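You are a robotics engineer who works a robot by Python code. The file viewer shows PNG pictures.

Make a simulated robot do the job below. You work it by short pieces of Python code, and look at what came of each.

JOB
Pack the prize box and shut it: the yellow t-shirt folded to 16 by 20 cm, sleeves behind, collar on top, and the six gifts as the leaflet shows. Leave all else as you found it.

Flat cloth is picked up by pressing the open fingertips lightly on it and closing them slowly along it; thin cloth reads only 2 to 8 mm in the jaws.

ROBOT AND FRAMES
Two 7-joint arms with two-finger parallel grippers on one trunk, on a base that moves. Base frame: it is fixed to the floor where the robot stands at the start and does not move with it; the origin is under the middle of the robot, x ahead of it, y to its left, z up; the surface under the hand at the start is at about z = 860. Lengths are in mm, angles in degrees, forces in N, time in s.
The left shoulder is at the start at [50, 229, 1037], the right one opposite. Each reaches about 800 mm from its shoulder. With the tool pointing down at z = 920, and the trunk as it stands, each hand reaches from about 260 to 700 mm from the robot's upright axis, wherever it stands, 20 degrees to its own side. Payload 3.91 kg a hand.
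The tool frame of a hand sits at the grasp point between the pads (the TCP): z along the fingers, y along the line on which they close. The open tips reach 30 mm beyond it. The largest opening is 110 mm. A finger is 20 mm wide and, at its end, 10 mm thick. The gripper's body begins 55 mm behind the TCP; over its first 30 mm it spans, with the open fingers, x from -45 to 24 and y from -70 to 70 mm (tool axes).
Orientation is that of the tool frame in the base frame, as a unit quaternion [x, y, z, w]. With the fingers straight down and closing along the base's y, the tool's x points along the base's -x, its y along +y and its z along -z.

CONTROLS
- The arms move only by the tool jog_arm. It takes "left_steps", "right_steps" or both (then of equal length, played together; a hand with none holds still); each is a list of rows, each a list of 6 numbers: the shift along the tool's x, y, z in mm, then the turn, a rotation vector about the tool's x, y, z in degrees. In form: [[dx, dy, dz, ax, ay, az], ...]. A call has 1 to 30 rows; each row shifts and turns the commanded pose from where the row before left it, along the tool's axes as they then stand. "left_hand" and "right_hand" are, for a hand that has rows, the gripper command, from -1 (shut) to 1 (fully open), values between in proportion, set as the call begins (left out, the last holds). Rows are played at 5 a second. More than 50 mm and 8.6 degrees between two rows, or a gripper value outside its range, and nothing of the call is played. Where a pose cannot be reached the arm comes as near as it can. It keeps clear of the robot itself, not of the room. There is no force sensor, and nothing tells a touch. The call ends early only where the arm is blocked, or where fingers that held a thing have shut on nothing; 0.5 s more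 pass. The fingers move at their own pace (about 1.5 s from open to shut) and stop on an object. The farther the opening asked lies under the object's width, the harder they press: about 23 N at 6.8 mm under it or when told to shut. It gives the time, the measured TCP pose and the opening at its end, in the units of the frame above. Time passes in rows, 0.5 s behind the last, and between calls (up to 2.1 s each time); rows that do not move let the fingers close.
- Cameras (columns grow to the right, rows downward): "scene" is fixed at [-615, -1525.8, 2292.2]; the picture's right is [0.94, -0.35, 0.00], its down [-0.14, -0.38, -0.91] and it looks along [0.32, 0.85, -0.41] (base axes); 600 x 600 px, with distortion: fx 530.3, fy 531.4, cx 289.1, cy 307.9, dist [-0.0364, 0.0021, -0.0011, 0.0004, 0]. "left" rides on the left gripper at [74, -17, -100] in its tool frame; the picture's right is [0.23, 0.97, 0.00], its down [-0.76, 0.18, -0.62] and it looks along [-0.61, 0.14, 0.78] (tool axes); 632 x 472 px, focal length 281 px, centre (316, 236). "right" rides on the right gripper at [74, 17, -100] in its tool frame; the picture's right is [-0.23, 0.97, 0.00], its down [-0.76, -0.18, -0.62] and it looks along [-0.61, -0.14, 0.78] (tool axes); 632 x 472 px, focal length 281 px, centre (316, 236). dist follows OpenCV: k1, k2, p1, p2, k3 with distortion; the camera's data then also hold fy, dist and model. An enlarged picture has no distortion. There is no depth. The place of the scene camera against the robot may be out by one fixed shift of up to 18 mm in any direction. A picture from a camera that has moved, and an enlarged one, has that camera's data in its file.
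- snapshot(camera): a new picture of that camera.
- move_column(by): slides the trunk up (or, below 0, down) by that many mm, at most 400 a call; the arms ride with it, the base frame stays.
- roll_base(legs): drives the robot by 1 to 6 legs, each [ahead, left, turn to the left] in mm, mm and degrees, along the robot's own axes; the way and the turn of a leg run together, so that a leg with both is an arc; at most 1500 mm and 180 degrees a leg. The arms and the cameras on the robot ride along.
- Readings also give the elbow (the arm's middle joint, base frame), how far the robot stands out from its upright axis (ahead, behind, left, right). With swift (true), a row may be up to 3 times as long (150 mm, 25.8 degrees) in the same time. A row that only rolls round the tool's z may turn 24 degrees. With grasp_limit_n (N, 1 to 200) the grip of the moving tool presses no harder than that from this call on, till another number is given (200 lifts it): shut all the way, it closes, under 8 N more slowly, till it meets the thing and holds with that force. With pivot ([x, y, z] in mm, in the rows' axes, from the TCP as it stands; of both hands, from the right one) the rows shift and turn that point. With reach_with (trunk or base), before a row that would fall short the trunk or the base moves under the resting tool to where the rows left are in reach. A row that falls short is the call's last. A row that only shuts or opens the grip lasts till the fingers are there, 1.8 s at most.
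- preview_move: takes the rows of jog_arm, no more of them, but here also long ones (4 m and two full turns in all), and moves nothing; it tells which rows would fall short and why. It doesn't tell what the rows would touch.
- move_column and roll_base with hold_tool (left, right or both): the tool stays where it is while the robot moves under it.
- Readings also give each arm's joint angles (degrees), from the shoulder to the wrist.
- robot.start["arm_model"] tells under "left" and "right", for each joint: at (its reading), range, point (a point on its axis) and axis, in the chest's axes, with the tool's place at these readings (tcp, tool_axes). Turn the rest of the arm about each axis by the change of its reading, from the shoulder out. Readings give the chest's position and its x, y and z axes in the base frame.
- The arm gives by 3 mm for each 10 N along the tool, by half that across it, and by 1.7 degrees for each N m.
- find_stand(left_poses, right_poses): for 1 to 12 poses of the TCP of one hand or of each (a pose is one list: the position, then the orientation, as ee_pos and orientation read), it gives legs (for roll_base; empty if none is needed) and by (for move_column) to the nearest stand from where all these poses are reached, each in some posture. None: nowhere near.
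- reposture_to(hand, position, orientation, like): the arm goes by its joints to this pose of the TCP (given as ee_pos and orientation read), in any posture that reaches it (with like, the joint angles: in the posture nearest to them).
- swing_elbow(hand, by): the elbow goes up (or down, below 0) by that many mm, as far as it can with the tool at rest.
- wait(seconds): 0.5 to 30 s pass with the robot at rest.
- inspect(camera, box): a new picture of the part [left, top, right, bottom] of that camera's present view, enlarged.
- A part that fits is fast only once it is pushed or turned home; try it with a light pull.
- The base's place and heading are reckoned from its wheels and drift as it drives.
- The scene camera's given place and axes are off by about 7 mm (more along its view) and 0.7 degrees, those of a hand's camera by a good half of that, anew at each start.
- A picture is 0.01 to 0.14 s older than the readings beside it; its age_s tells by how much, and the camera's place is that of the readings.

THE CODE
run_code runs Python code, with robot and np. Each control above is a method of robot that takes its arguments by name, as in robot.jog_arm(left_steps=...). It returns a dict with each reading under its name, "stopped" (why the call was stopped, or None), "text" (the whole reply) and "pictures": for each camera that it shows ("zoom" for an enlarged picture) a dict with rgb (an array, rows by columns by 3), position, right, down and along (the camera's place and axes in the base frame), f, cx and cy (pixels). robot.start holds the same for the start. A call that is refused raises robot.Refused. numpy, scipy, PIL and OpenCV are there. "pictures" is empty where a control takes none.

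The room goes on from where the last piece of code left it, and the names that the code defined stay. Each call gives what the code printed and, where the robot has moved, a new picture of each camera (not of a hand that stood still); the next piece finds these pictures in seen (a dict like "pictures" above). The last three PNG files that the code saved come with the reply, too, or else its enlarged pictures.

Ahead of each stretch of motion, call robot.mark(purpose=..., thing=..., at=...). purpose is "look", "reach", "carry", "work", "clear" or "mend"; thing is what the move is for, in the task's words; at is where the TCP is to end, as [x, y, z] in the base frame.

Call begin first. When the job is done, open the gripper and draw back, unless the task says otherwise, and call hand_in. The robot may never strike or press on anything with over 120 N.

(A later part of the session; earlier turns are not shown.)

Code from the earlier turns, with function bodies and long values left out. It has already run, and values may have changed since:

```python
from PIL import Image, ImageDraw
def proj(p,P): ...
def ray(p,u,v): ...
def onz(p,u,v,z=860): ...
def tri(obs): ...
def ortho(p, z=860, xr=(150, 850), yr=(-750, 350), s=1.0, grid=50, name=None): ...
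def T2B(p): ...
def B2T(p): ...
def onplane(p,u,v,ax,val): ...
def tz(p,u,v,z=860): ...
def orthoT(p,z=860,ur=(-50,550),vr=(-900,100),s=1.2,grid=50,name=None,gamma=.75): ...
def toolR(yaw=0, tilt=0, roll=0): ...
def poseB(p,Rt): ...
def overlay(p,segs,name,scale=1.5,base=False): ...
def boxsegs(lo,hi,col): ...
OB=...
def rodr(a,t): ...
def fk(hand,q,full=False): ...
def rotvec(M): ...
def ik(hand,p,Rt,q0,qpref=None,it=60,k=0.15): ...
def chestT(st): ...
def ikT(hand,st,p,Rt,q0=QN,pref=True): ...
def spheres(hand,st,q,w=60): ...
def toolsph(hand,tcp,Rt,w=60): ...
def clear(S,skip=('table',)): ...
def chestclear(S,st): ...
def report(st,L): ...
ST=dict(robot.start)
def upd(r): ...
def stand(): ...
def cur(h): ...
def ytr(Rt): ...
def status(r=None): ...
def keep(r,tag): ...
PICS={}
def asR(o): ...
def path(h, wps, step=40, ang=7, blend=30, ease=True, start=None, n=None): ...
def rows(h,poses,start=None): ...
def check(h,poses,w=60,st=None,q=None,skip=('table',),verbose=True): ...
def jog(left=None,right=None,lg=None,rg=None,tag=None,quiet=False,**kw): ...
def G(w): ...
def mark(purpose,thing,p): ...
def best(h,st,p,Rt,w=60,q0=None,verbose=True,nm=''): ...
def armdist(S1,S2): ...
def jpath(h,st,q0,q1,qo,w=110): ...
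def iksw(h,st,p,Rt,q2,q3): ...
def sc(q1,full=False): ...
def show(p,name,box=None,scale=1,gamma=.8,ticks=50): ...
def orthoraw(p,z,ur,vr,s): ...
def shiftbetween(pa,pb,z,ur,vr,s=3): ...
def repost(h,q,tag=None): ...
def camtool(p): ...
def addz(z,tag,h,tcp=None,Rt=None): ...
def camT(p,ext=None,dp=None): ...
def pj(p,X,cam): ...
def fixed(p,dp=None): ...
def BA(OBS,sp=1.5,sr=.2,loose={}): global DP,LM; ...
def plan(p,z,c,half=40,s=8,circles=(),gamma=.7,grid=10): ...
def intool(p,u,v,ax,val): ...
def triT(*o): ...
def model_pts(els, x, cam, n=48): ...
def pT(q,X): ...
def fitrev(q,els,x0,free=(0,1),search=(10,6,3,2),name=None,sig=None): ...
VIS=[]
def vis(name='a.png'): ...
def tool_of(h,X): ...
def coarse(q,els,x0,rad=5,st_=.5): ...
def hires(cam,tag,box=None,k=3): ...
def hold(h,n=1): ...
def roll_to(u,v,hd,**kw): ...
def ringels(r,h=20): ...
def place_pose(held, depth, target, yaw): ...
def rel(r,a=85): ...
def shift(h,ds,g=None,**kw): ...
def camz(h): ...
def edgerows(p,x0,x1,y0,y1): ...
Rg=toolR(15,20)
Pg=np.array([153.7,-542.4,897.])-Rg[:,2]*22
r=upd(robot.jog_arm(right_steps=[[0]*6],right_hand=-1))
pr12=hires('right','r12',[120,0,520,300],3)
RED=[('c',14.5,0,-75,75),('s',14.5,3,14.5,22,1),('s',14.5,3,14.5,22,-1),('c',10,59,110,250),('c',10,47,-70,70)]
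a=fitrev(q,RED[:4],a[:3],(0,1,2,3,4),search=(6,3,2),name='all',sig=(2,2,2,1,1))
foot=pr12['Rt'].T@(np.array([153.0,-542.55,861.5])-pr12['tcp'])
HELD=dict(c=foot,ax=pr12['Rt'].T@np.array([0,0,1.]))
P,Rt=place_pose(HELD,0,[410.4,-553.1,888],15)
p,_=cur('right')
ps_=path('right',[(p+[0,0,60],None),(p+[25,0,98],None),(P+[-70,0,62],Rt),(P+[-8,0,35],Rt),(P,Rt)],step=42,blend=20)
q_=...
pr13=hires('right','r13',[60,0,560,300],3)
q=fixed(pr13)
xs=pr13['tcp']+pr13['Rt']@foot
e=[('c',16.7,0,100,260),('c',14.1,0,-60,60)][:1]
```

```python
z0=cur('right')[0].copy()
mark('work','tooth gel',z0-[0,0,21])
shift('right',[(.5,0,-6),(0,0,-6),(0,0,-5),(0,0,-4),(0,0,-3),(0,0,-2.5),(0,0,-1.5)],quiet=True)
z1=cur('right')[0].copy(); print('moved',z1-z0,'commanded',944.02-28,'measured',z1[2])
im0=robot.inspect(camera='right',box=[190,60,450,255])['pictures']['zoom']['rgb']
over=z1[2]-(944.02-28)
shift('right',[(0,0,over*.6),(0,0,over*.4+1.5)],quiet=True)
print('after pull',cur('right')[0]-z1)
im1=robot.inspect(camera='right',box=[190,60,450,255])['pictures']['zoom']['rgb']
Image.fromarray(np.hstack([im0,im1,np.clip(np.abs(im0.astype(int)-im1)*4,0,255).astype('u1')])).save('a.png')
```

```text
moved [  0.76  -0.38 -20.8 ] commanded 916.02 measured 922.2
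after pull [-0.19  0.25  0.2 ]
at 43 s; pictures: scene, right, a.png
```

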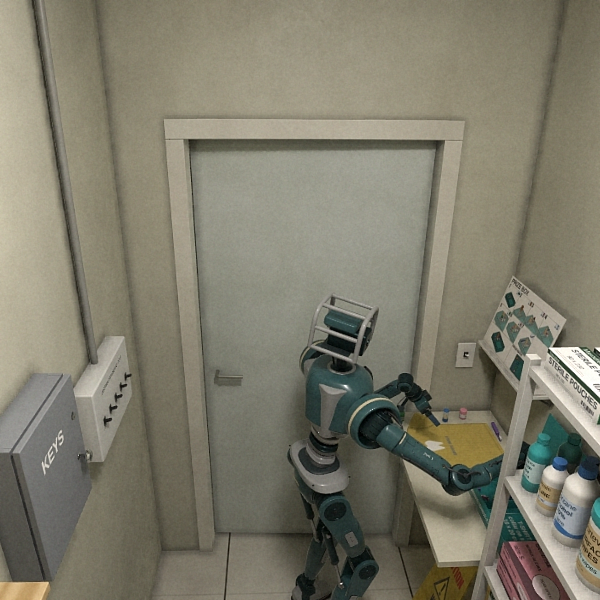

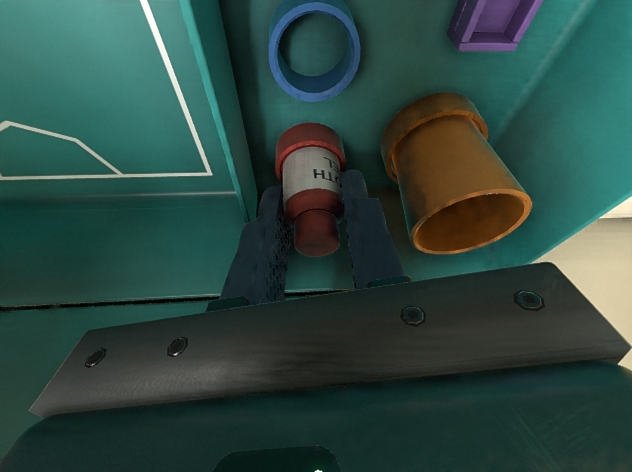

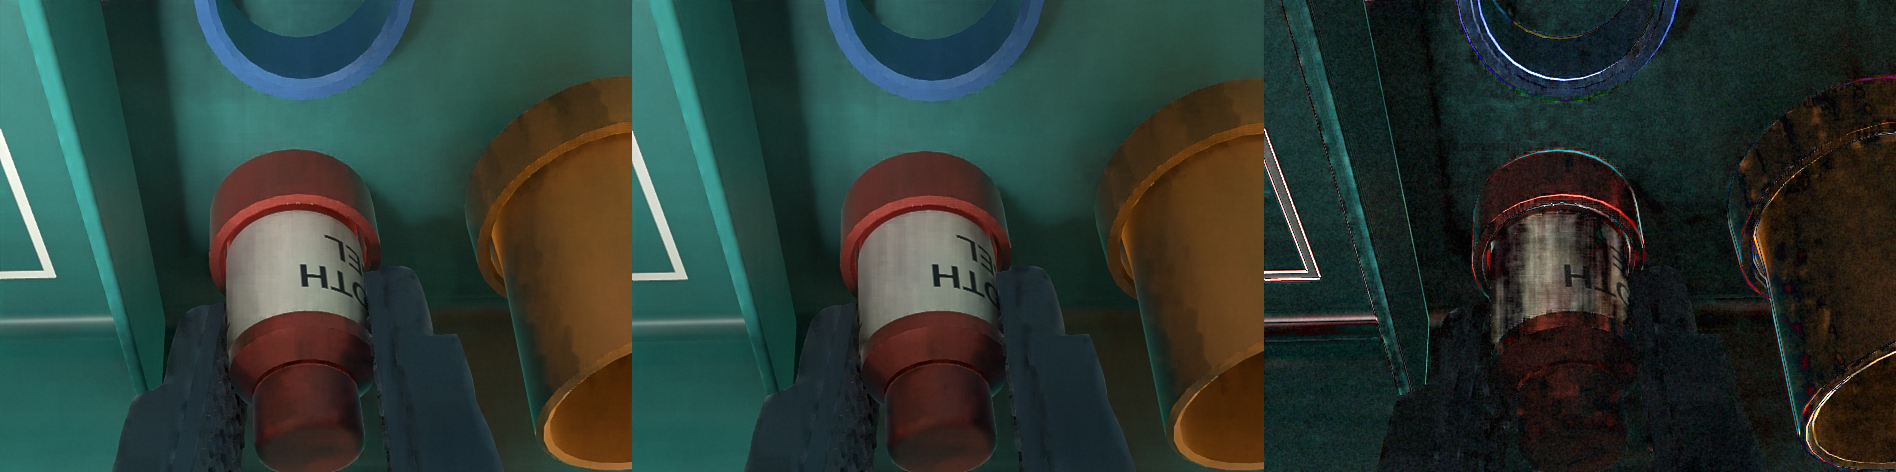

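```python
mark('work','tooth gel',z1)
shift('right',[(0,0,1.3),(0,0,0)],quiet=True)
print('after pull',cur('right')[0]-z1)
im2=robot.inspect(camera='right',box=[190,60,450,255])['pictures']['zoom']['rgb']
Image.fromarray(np.hstack([im1,im2,np.clip(np.abs(im2.astype(int)-im1)*4,0,255).astype('u1')])).save('a.png')
```

```text
after pull [-0.    0.63  1.7 ]
at 44 s; pictures: scene, a.png
```

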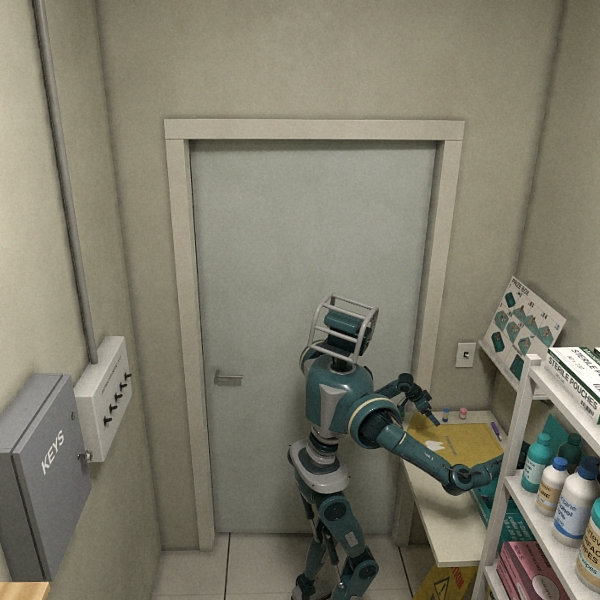

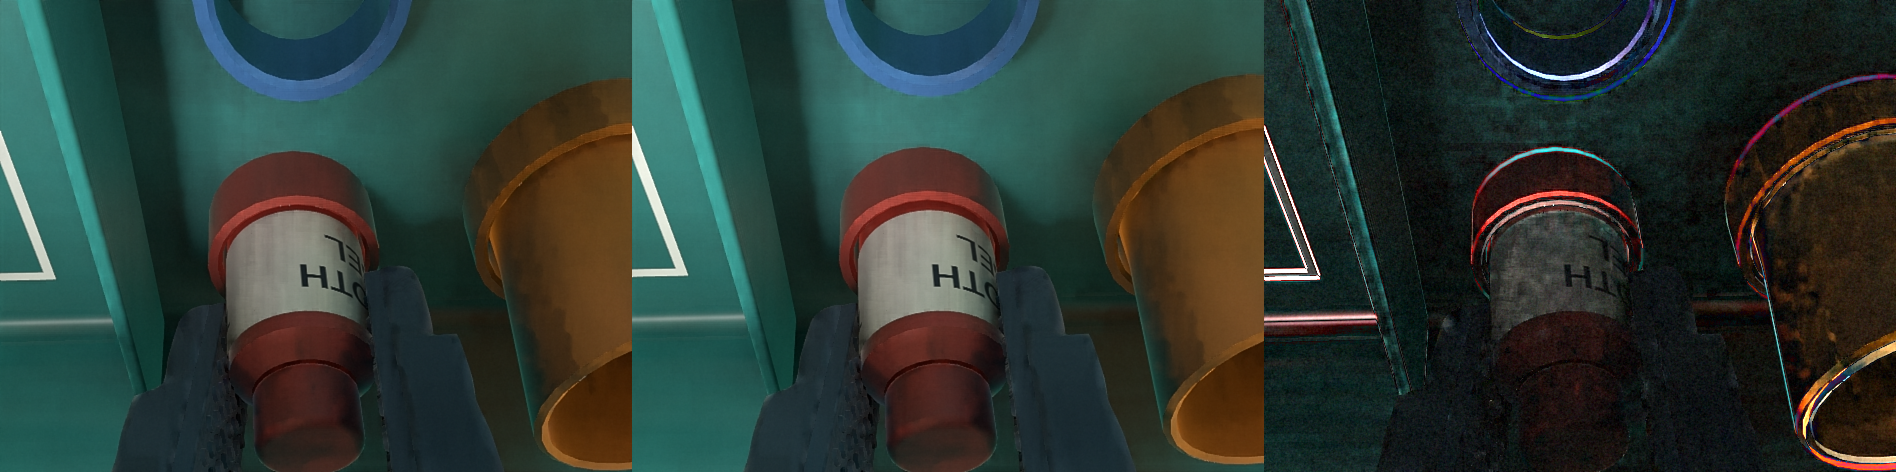

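```python
mark('work','tooth gel',z1)
shift('right',[(0,0,7),(0,0,7),(0,0,-6.5),(0,0,-6),(0,0,-4),(0,0,-2.5),(0,0,-1.5),(0,0,3.8)],quiet=True); print(cur('right')[0]-z1)
mark('clear','tooth gel',z1+[-40,0,60])
shift('right',[(0,0,0)],g=G(35))
# plan the next stand for the left hand
st=(-250,-590,0,1232)
for nm,p,o in[('timer',(250,-62,935),(70,20)),('floss',(50,-55,925),(70,20)),('floss',(50,-55,925),(50,20)),('pink',(332,-45,925),(80,20)),('bluering',(350,-555,940),(-10,20)),('pinkring',(237,-555,930),(-10,20))]: best('left',st,p,toolR(*o),nm=nm)
for p,o in[((0,-850,960),(0,60)),((20,-800,1000),(10,55)),((-20,-880,950),(0,45))]: best('right',st,p,toolR(*o),nm='park')
```

```text
[-0.03  0.09  0.  ]
left [ 119.7 -198.2 1017.3] ytr [ 5.4 39.   1.2] w 109.9 q [  27    4  -37  118    2 -102   26] elbow [-190.  -95.  965.]
right [ 405.1 -555.8  921.1] ytr [15.  19.9 -0. ] w 34.7 q [ 53  39 -42  60  50 -74  12] elbow [  68. -693. 1093.]
stand [-309.1 -385.6   18.7 1232.9] t 46.1
timer      l [ 38  55 -31  77  42 -90  75] err 0 elbow [ -72. -112. 1097.] (16, 'frame', 15) chest 284 margin 25
floss      l [ 23 102 -58 116  61 -57 103] err 0 elbow [-209.  -54. 1279.] (51, 'frame', 13) chest 295 margin 28
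floss      l [-25  42  35 117  37 -93  43] err 0 elbow [-279. -144. 1024.] (64, 'frame', 16) chest 251 margin 22
pink       l [ 57  24   7  36  -9 -85  56] err 0 elbow [  46. -231. 1094.] (25, 'switch', 11) chest 206 margin 30
bluering   l [ 48  -3 -34  67  16 -90  23] err 0 elbow [  42. -387. 1039.] (68, 'lid1', 15) chest 95 margin 20
pinkring   l [ 47  16 -59  97  33 -95  50] err 0 elbow [  28. -291. 1033.] (180, 'lid1', 15) chest 145 margin 20
park       r [-18  84 -60 144 -51 -74 104] err 78 elbow [ -206. -1125.  1180.] (104, 'shelf', 19) chest 84 margin 0
park       r [-10  89 -52 144 -28 -69  90] err 184 elbow [ -191. -1129.  1209.] (58, 'shelf', 16) chest 120 margin 0
park       r [-11 101 -63 144 -33 -65 111] err 121 elbow [ -183. -1127.  1271.] (115, 'shelf', 19) chest 149 margin 0
at 46 s; pictures: scene, right
```

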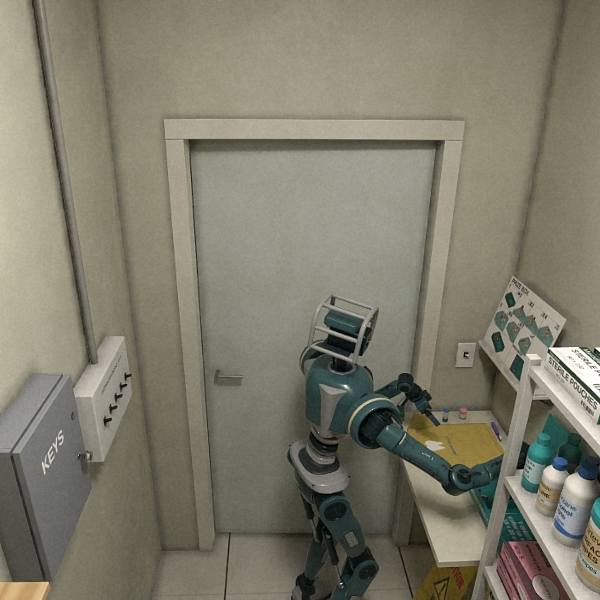

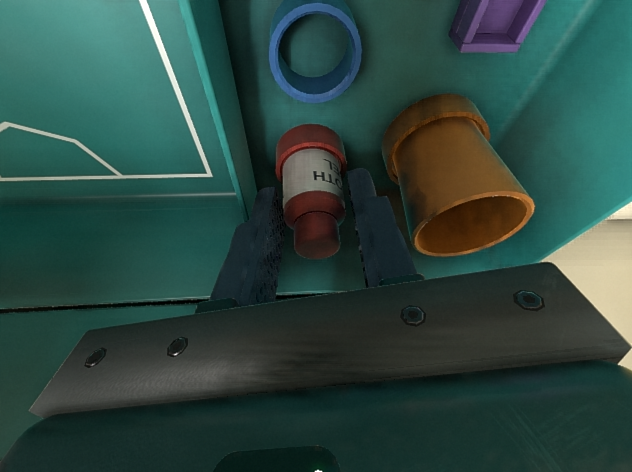

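```python
OB['left']=([190,20,0],[700,200,2500]);OB['frame']=([122,4,0],[192,200,2500]);OB['switch']=([294,-12,1085],[378,22,1215]);OB['brL']=([400,-75,1130],[495,-30,1200]);OB['brR']=([400,-440,1130],[495,-395,1200])
pl4=hires('left','l4',[200,0,632,260],3); q=fixed(pl4)
TIM=[('c',13,0,-75,75),('s',13,2,13,12,1),('s',13,2,13,12,-1),('c',13,62,100,260)]
a=fitrev(q,TIM[:3],coarse(q,TIM[:3],[247,-57,862],8),(0,1,5),search=(5,3,2),name='timer foot')
a=fitrev(q,TIM[3:],[a[0],a[1],861],(2,),search=(10,5,2),name='timer top'); vis()
p,Rt=cur('right')
pr_=path('right',[(p-Rt[:,2]*30+[0,0,8],None),(p+[-45,-5,75],None),((150,-520,1010),(25,18)),((45,-470,1005),(35,15))],step=45,blend=25); check('right',pr_,35)
Rg=toolR(50,20); Pg=np.array([247,-57,915.])-Rg[:,2]*19
pl_=path('left',[(Pg-Rg[:,2]*60,Rg)],n=len(pr_)); q_=check('left',pl_,80); print(spheres('left',stand(),q_)[4]); check('left',path('left',[(Pg,Rg)],start=pl_[-1]),45,q=q_)
```

```text
timer foot [253.34 -48.13 862.     0.     0.    -0.38] med 0.23 inl 0.95
timer top [253.34 -48.13 858.59   0.     0.     0.  ] med 0.55 inl 0.76
right rows 11 clear (17, 'lid1', 13, 0) ikerr 14.5 chest 71 margin 0 q_end [  34.   54.  -43.  144.   57. -104.   54.]
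left rows 11 clear (25, 'frame', 15, 10) ikerr 0.0 chest 54 margin 9 q_end [  50.   -6.  -19.   68.   -5. -104.   48.]
[ -88.03 -112.57 1048.87   65.  ]
left rows 3 clear (10, 'frame', 15, 2) ikerr 0.0 chest 92 margin 14 q_end [ 49.  -6. -19.  59.  -5. -94.  48.]
at 46 s; pictures: a.png
```

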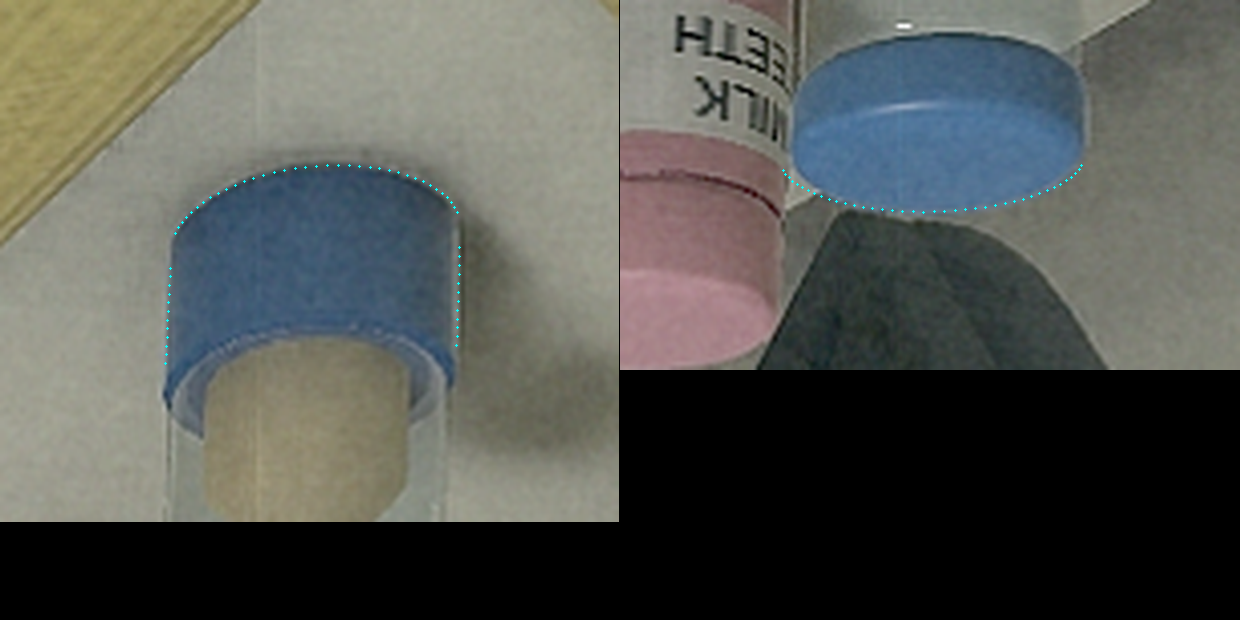

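```python
OB['left']=([190,26,0],[700,200,2500]);OB['frame']=([122,12,0],[192,200,2500])
pr_=path('right',[(p-Rt[:,2]*30+[0,0,8],None),(p+[-45,-5,75],None),((170,-515,1005),(25,18)),((65,-455,995),(35,15))],step=45,blend=25); q_=check('right',pr_,35); print(spheres('right',stand(),q_)[4])
Rg=toolR(58,20); Pg=np.array([252,-49,913.])-Rg[:,2]*19
pl_=path('left',[(Pg-Rg[:,2]*55,Rg)],n=len(pr_)); q_=check('left',pl_,80); check('left',path('left',[(Pg,Rg)],start=pl_[-1]),45,q=q_)
mark('reach','sand timer',Pg)
jog(left=pl_,right=pr_,lg=G(46))
pl5=hires('left','l5',[60,0,600,300],3); show(pl5,'a.png',ticks=100)
```

```text
right rows 11 clear (17, 'lid1', 13, 0) ikerr 0.0 chest 76 margin 3 q_end [  35.   51.  -45.  141.   55. -103.   52.]
[   9.64 -764.32 1072.75   65.  ]
left rows 11 clear (34, 'frame', 15, 10) ikerr 0.0 chest 52 margin 9 q_end [  52.   -8.  -17.   62.   -8. -102.   55.]
left rows 3 clear (18, 'frame', 15, 2) ikerr 0.0 chest 96 margin 15 q_end [ 51.  -7. -17.  53.  -8. -93.  55.]
left [238.3 -71.5 982.6] ytr [58.2 20.   0.3] w 46.0 q [  52   -8  -17   61   -9 -103   55] elbow [ -79. -120. 1061.]
right [  65.8 -453.6  996.4] ytr [34.7 15.1  0.2] w 34.7 q [  36   51  -45  141   56 -103   52] elbow [  13. -764. 1075.]
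stand [-309.1 -385.6   18.7 1232.5] t 48.9
at 49 s; pictures: scene, right, left, a.png
```

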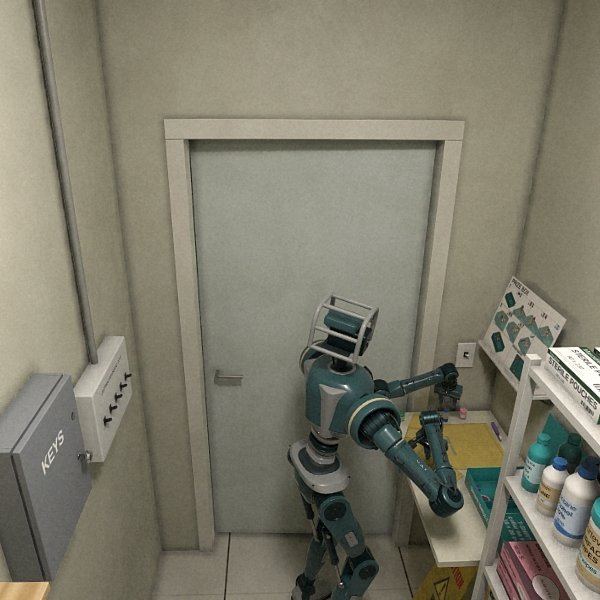

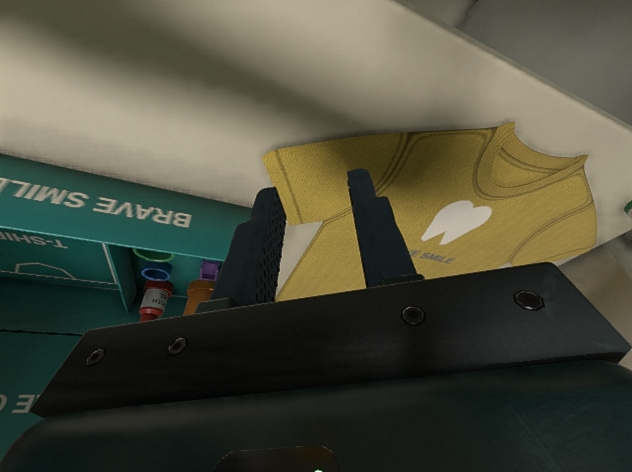

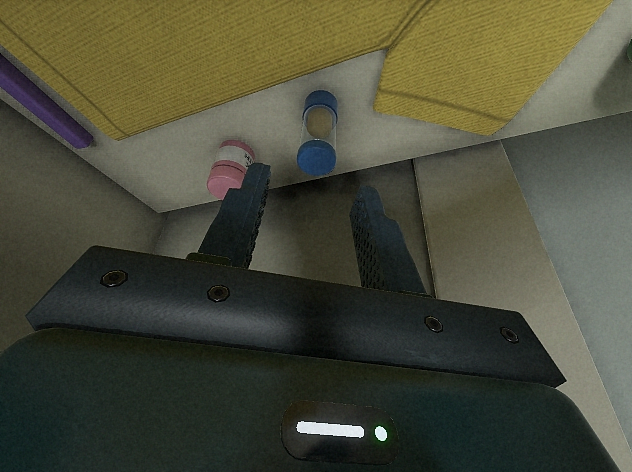

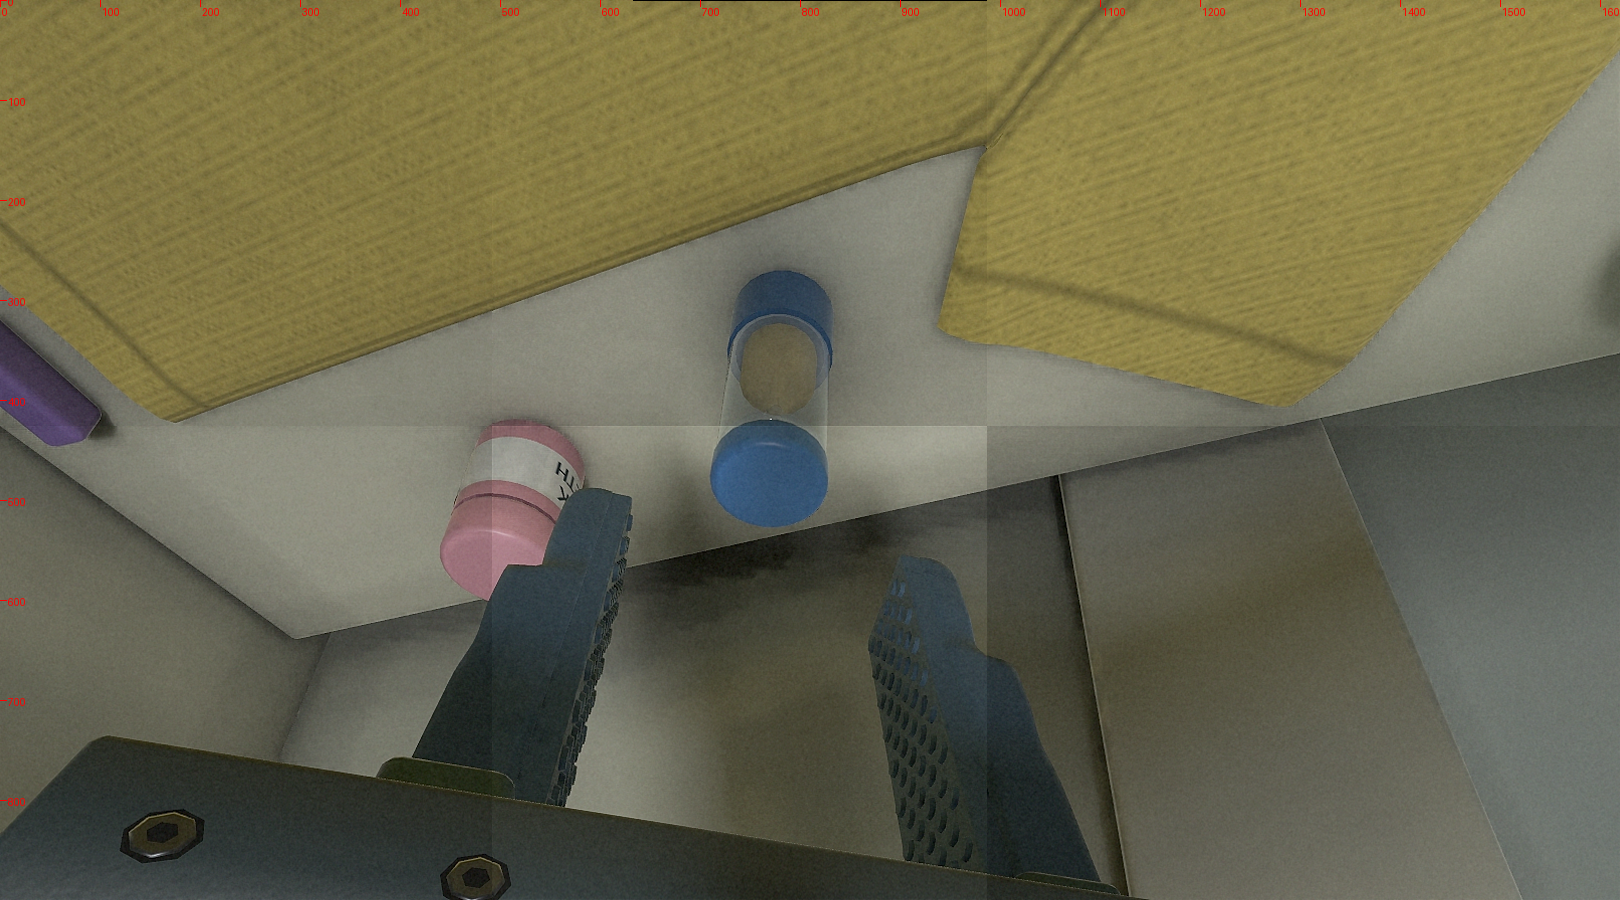

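```python
q=fixed(pl5); q4=fixed(pl4)
for z in(858,861,864):
    a=fitrev(q,TIM[:3],coarse(q,TIM[:3],[252,-49,z],5),(0,1,5),search=(5,3,2),name='l5 foot')
    b=fitrev(q4,TIM[:3],coarse(q4,TIM[:3],[253,-48,z],6),(0,1,5),search=(5,3,2),name='l4 foot'); del VIS[-2:]
for z in(918,921,924):
    e=[('c',12.8,0,80,280)]
    a=fitrev(q,e,coarse(q,e,[252,-49,z],5),(0,1,5),search=(5,3,2),name='l5 top')
    b=fitrev(q4,[('c',12.8+a[5],0,95,265)],coarse(q4,e,[253,-48,z],8),(0,1),search=(5,3,2),name='l4 top')
vis()
print('table left',tz(q,295,638,861),tz(q,1321,418,861),'frame',tz(q,1060,475,861))
```

```text
l5 foot [249.18 -49.62 858.     0.     0.    -0.7 ] med 0.24 inl 1.0
l4 foot [258.73 -44.32 858.     0.     0.    -0.1 ] med 0.22 inl 0.98
l5 foot [250.42 -46.54 861.     0.     0.    -0.08] med 0.32 inl 0.91
l4 foot [254.67 -47.17 861.     0.     0.    -0.3 ] med 0.22 inl 0.98
l5 foot [249.69 -48.16 864.     0.     0.    -0.27] med 0.27 inl 0.93
l4 foot [250.64 -50.01 864.     0.     0.    -0.5 ] med 0.23 inl 0.95
l5 top [248.43 -49.99 918.     0.     0.    -0.34] med 0.23 inl 1.0
l4 top [259.08 -43.79 918.     0.     0.     0.  ] med 0.31 inl 0.91
l5 top [247.27 -52.62 921.     0.     0.    -0.62] med 0.25 inl 1.0
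l4 top [253.19 -47.93 921.     0.     0.     0.  ] med 0.32 inl 0.91
l5 top [248.57 -53.95 924.     0.     0.     0.36] med 0.46 inl 0.77
l4 top [246.3  -53.32 924.     0.     0.     0.  ] med 0.59 inl 0.68
table left [486.5  26.  861. ] [121.8  17.1 861. ] frame [187.3  19.1 861. ]
at 49 s; pictures: a.png
```

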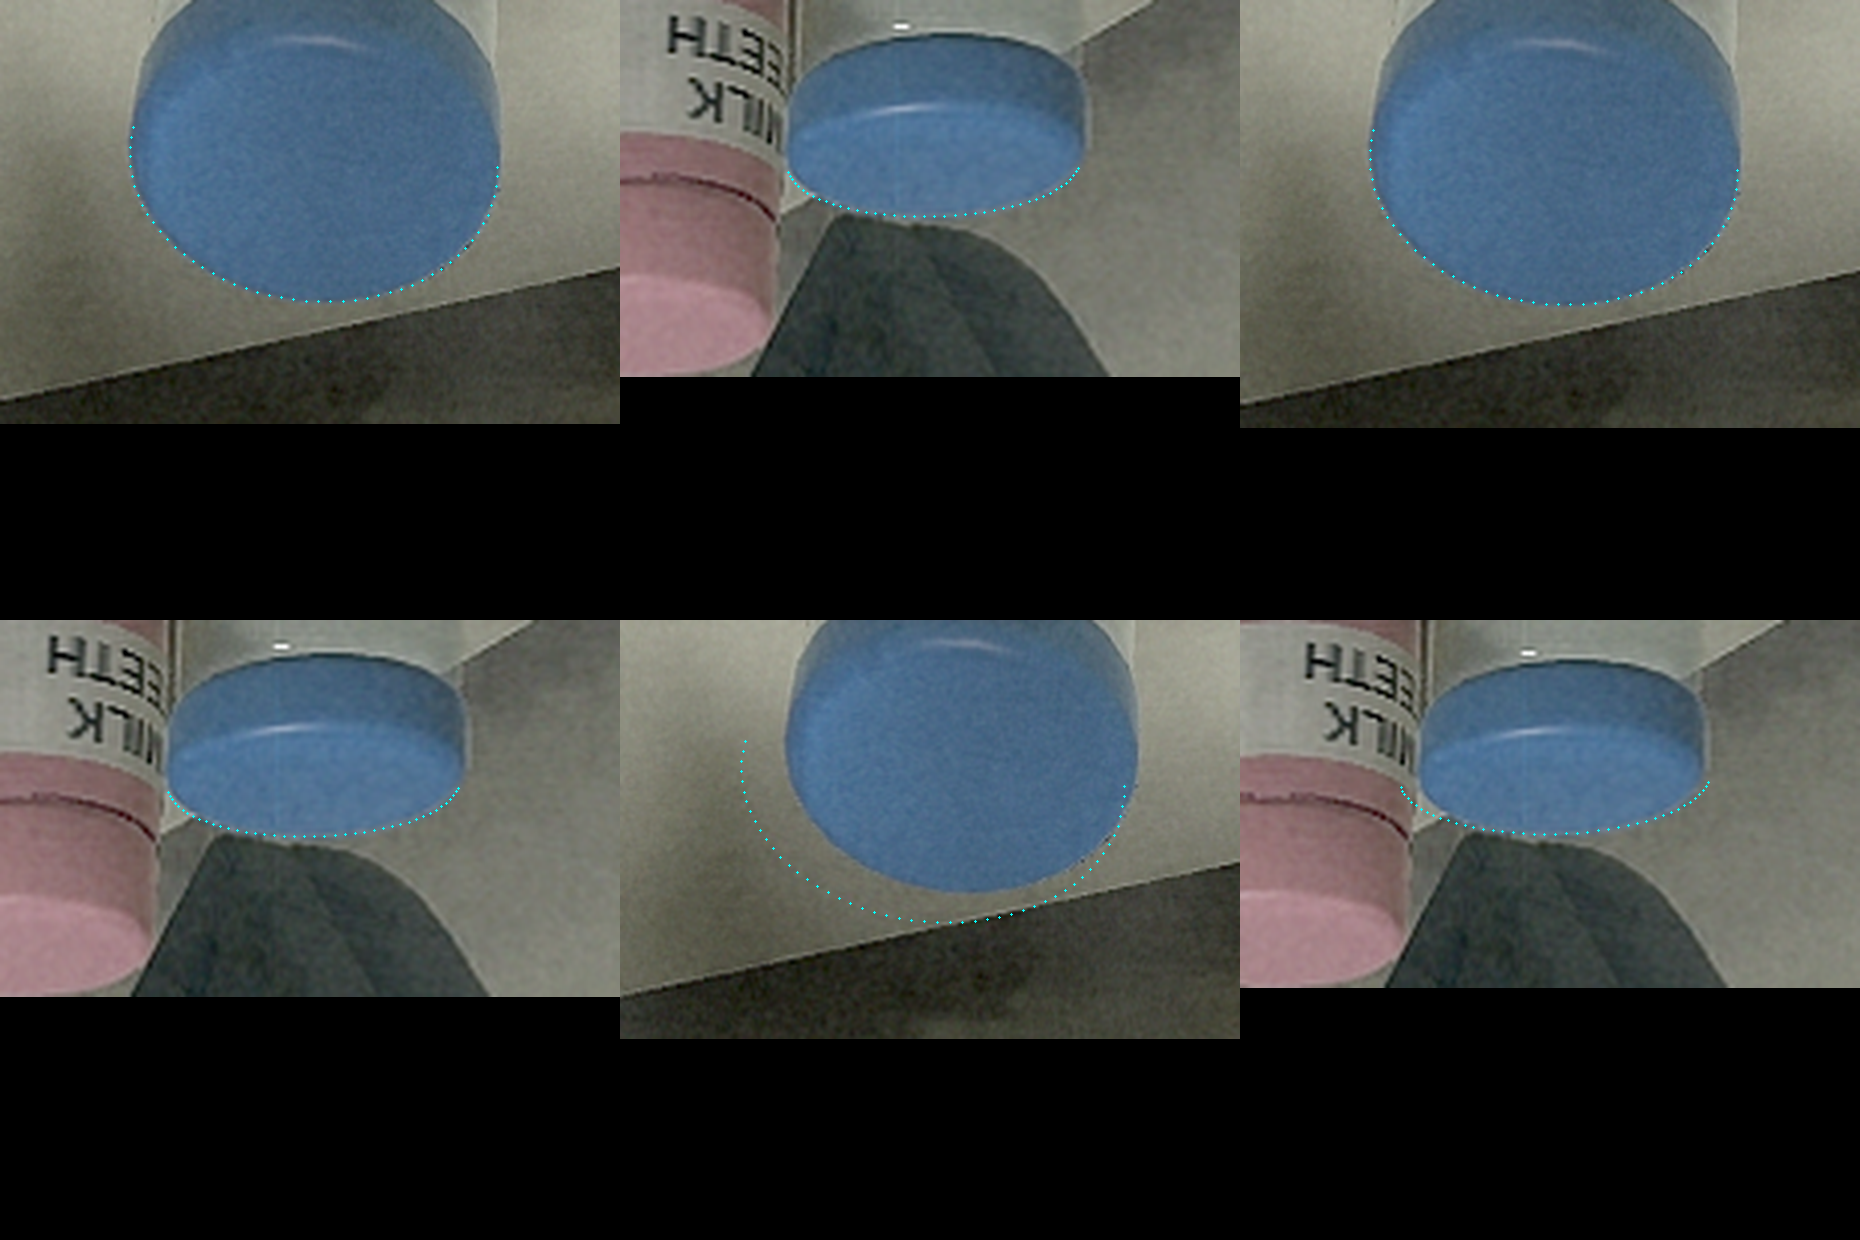

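```python
Pg=np.array([249.8,-47.9,912.])-Rg[:,2]*19
mark('reach','sand timer',Pg)
jog(left=path('left',[(Pg,Rg)],step=25))
pl6=hires('left','l6',[150,0,500,300],3); show(pl6,'a.png',ticks=100); q=fixed(pl6)
for z in(860,864): a=fitrev(q,TIM[:3],coarse(q,TIM[:3],[250,-47.5,z],5),(0,1,5),search=(5,3,2),name='l6 foot')
for z in(914,918):
    e=[('c',12.6,0,85,275)]; a=fitrev(q,e,coarse(q,e,[249.5,-48,z],5),(0,1,5),search=(5,3,2),name='l6 top'); print(tool_of('left',a[:3]))
vis('b.png')
```

```text
left [246.4 -52.9 929.5] ytr [58.  19.8 -0.4] w 46.0 q [ 51  -7 -16  54  -8 -93  55] elbow [ -84. -114. 1054.]
right [  66.  -453.7  996.4] ytr [34.7 15.1  0.2] w 34.7 q [  36   51  -45  140   56 -103   52] elbow [  13. -764. 1076.]
stand [-309.1 -385.6   18.7 1232.5] t 50.2
l6 foot [250.62 -45.87 860.     0.     0.     0.12] med 0.27 inl 0.95
l6 foot [249.76 -47.68 864.     0.     0.    -0.14] med 0.3 inl 0.91
l6 top [250.98 -43.82 914.     0.     0.     0.4 ] med 0.28 inl 0.92
[-4.3   1.   18.02]
l6 top [248.78 -48.69 918.     0.     0.    -0.2 ] med 0.29 inl 0.92
[-0.67  0.26 12.46]
at 50 s; pictures: scene, left, a.png, b.png
```

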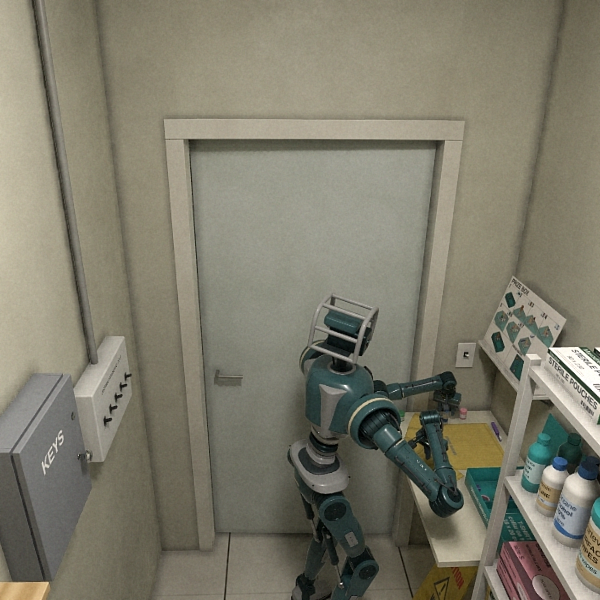

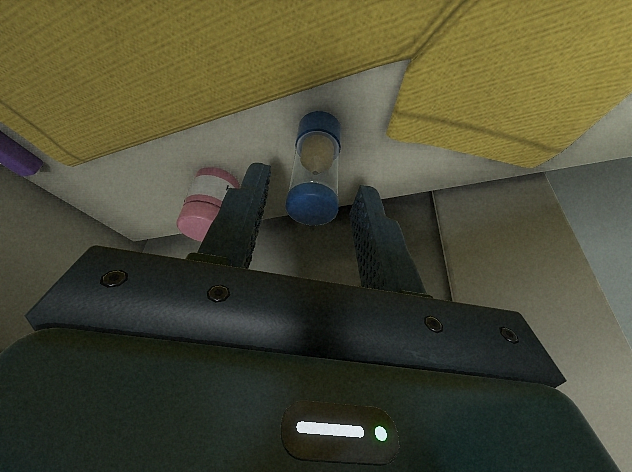

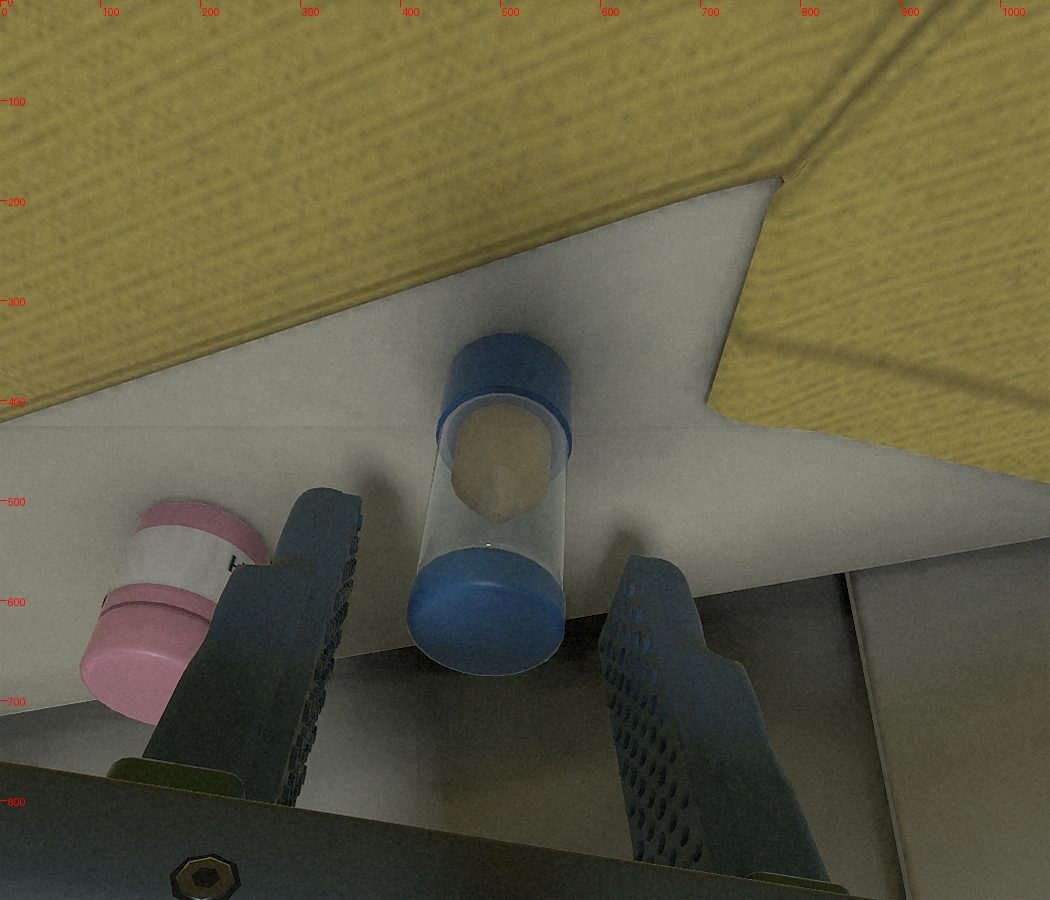

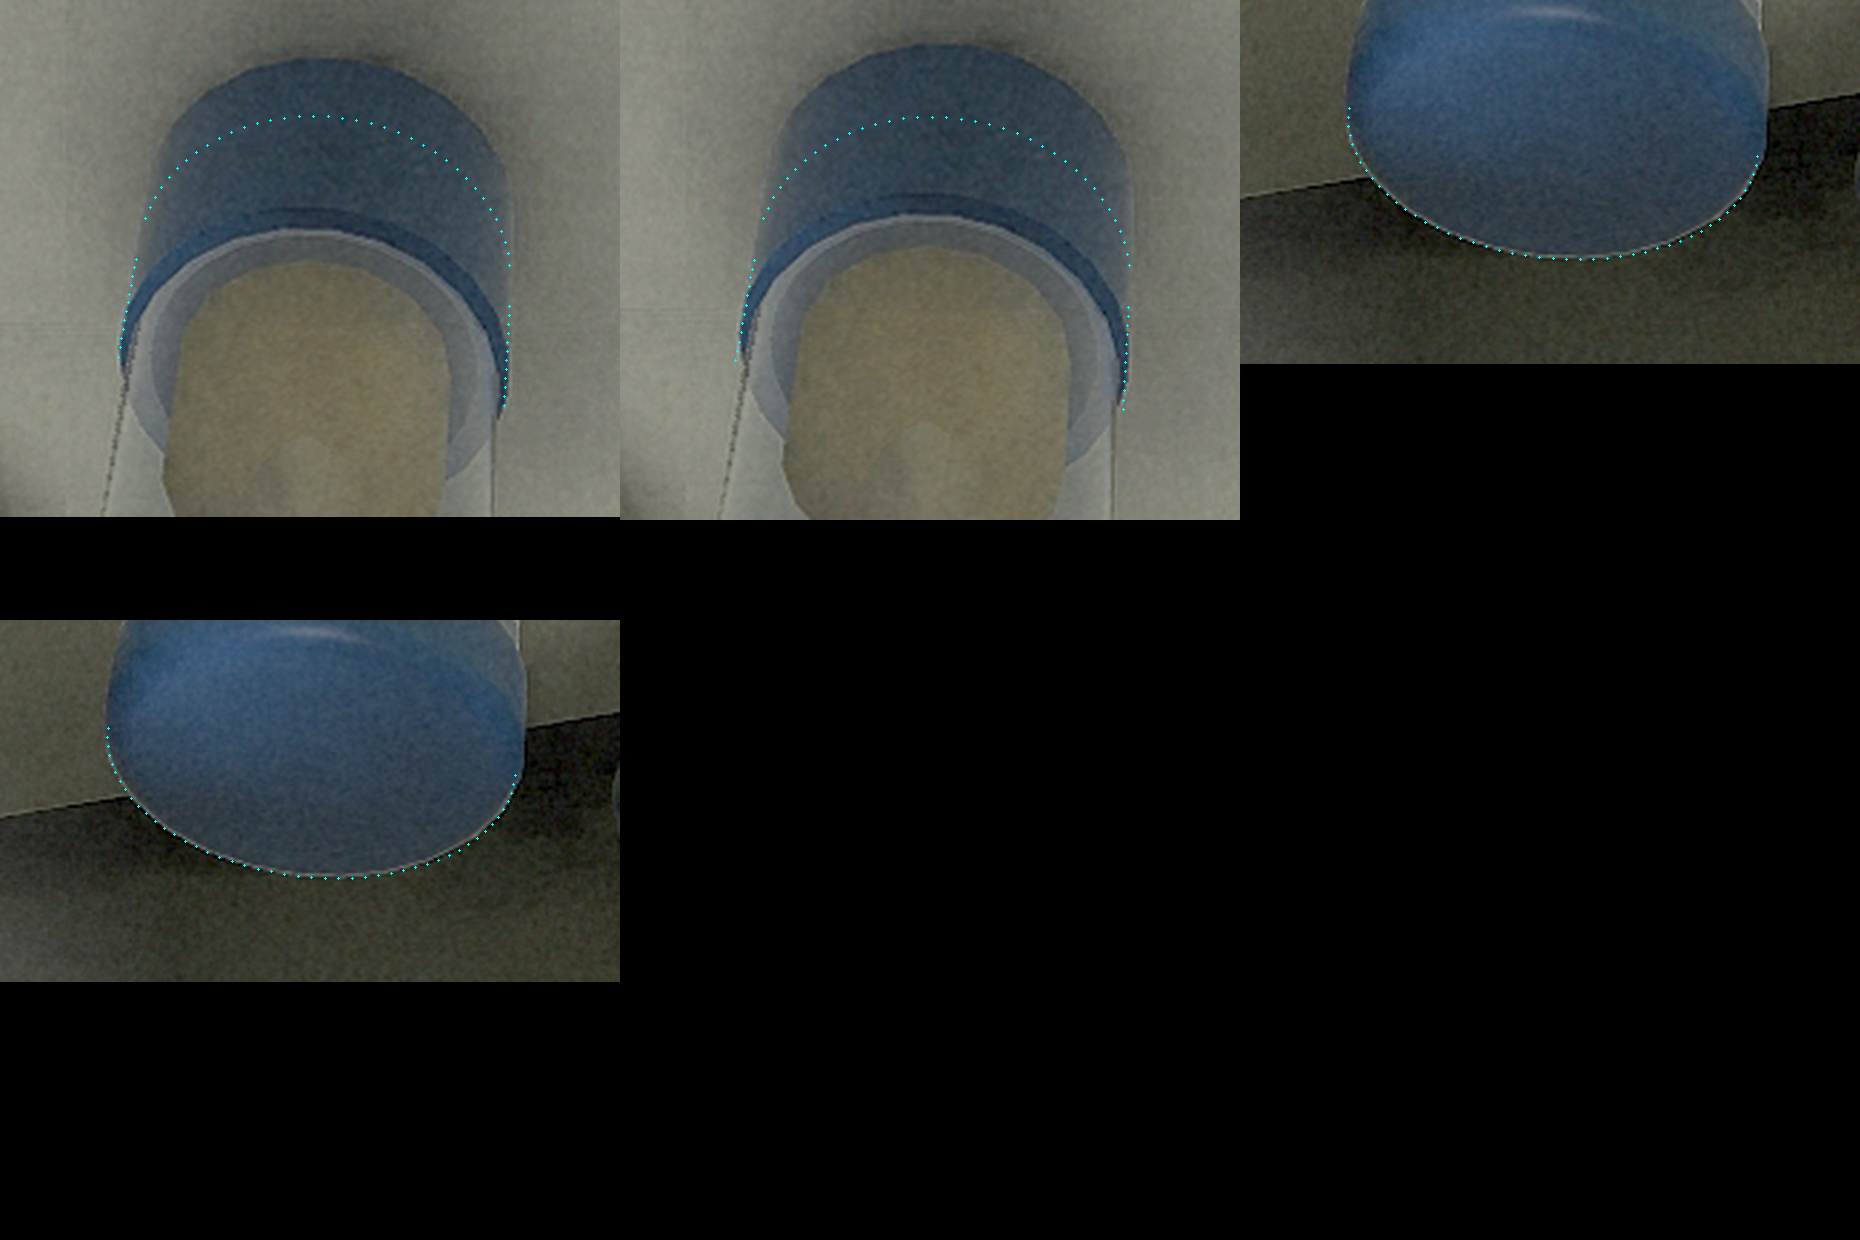

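```python
r=upd(robot.jog_arm(left_steps=[[0]*6],left_hand=-1,grasp_limit_n=15)); status(r)
pl7=hires('left','l7',[150,0,500,300],3); q=fixed(pl7)
e=[('c',12.7,0,-78,78)]
for z in(859,862):
    for nm in('l5','l6','l7'):
        qq=fixed(PICS[nm]); a=fitrev(qq,e,coarse(qq,e,[248,-52,z],3),(0,1,5),search=(4,3,2),name=nm+' foot')
        if z==859: VIS.pop()
e=[('c',12.3,0,100,260)]; a=fitrev(q,e,coarse(q,e,[247.2,-52.4,921],3),(0,1,5),search=(5,3,2),name='l7 top')
vis('b.png')
```

```text
left [246.4 -52.6 929.4] ytr [57.8 19.8 -0.4] w 23.9 q [ 51  -7 -16  54  -8 -93  54] elbow [ -84. -114. 1053.]
right [  66.  -453.7  996.4] ytr [34.7 15.1  0.2] w 34.7 q [  36   51  -45  140   56 -103   52] elbow [  13. -764. 1076.]
stand [-309.1 -385.6   18.7 1232.5] t 51.4
l5 foot [249.06 -49.94 859.     0.     0.    -0.17] med 0.17 inl 1.0
l6 foot [248.97 -49.64 859.     0.     0.    -0.08] med 0.23 inl 0.95
l7 foot [249.33 -48.95 859.     0.     0.     0.07] med 0.04 inl 1.0
l5 foot [248.24 -51.77 862.     0.     0.    -0.37] med 0.19 inl 1.0
l6 foot [248.   -51.75 862.     0.     0.    -0.36] med 0.25 inl 0.95
l7 foot [248.34 -51.05 862.     0.     0.    -0.21] med 0.04 inl 1.0
l7 top [246.91 -50.77 921.     0.     0.    -0.49] med 0.19 inl 0.95
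at 51 s; pictures: scene, left, b.png
```

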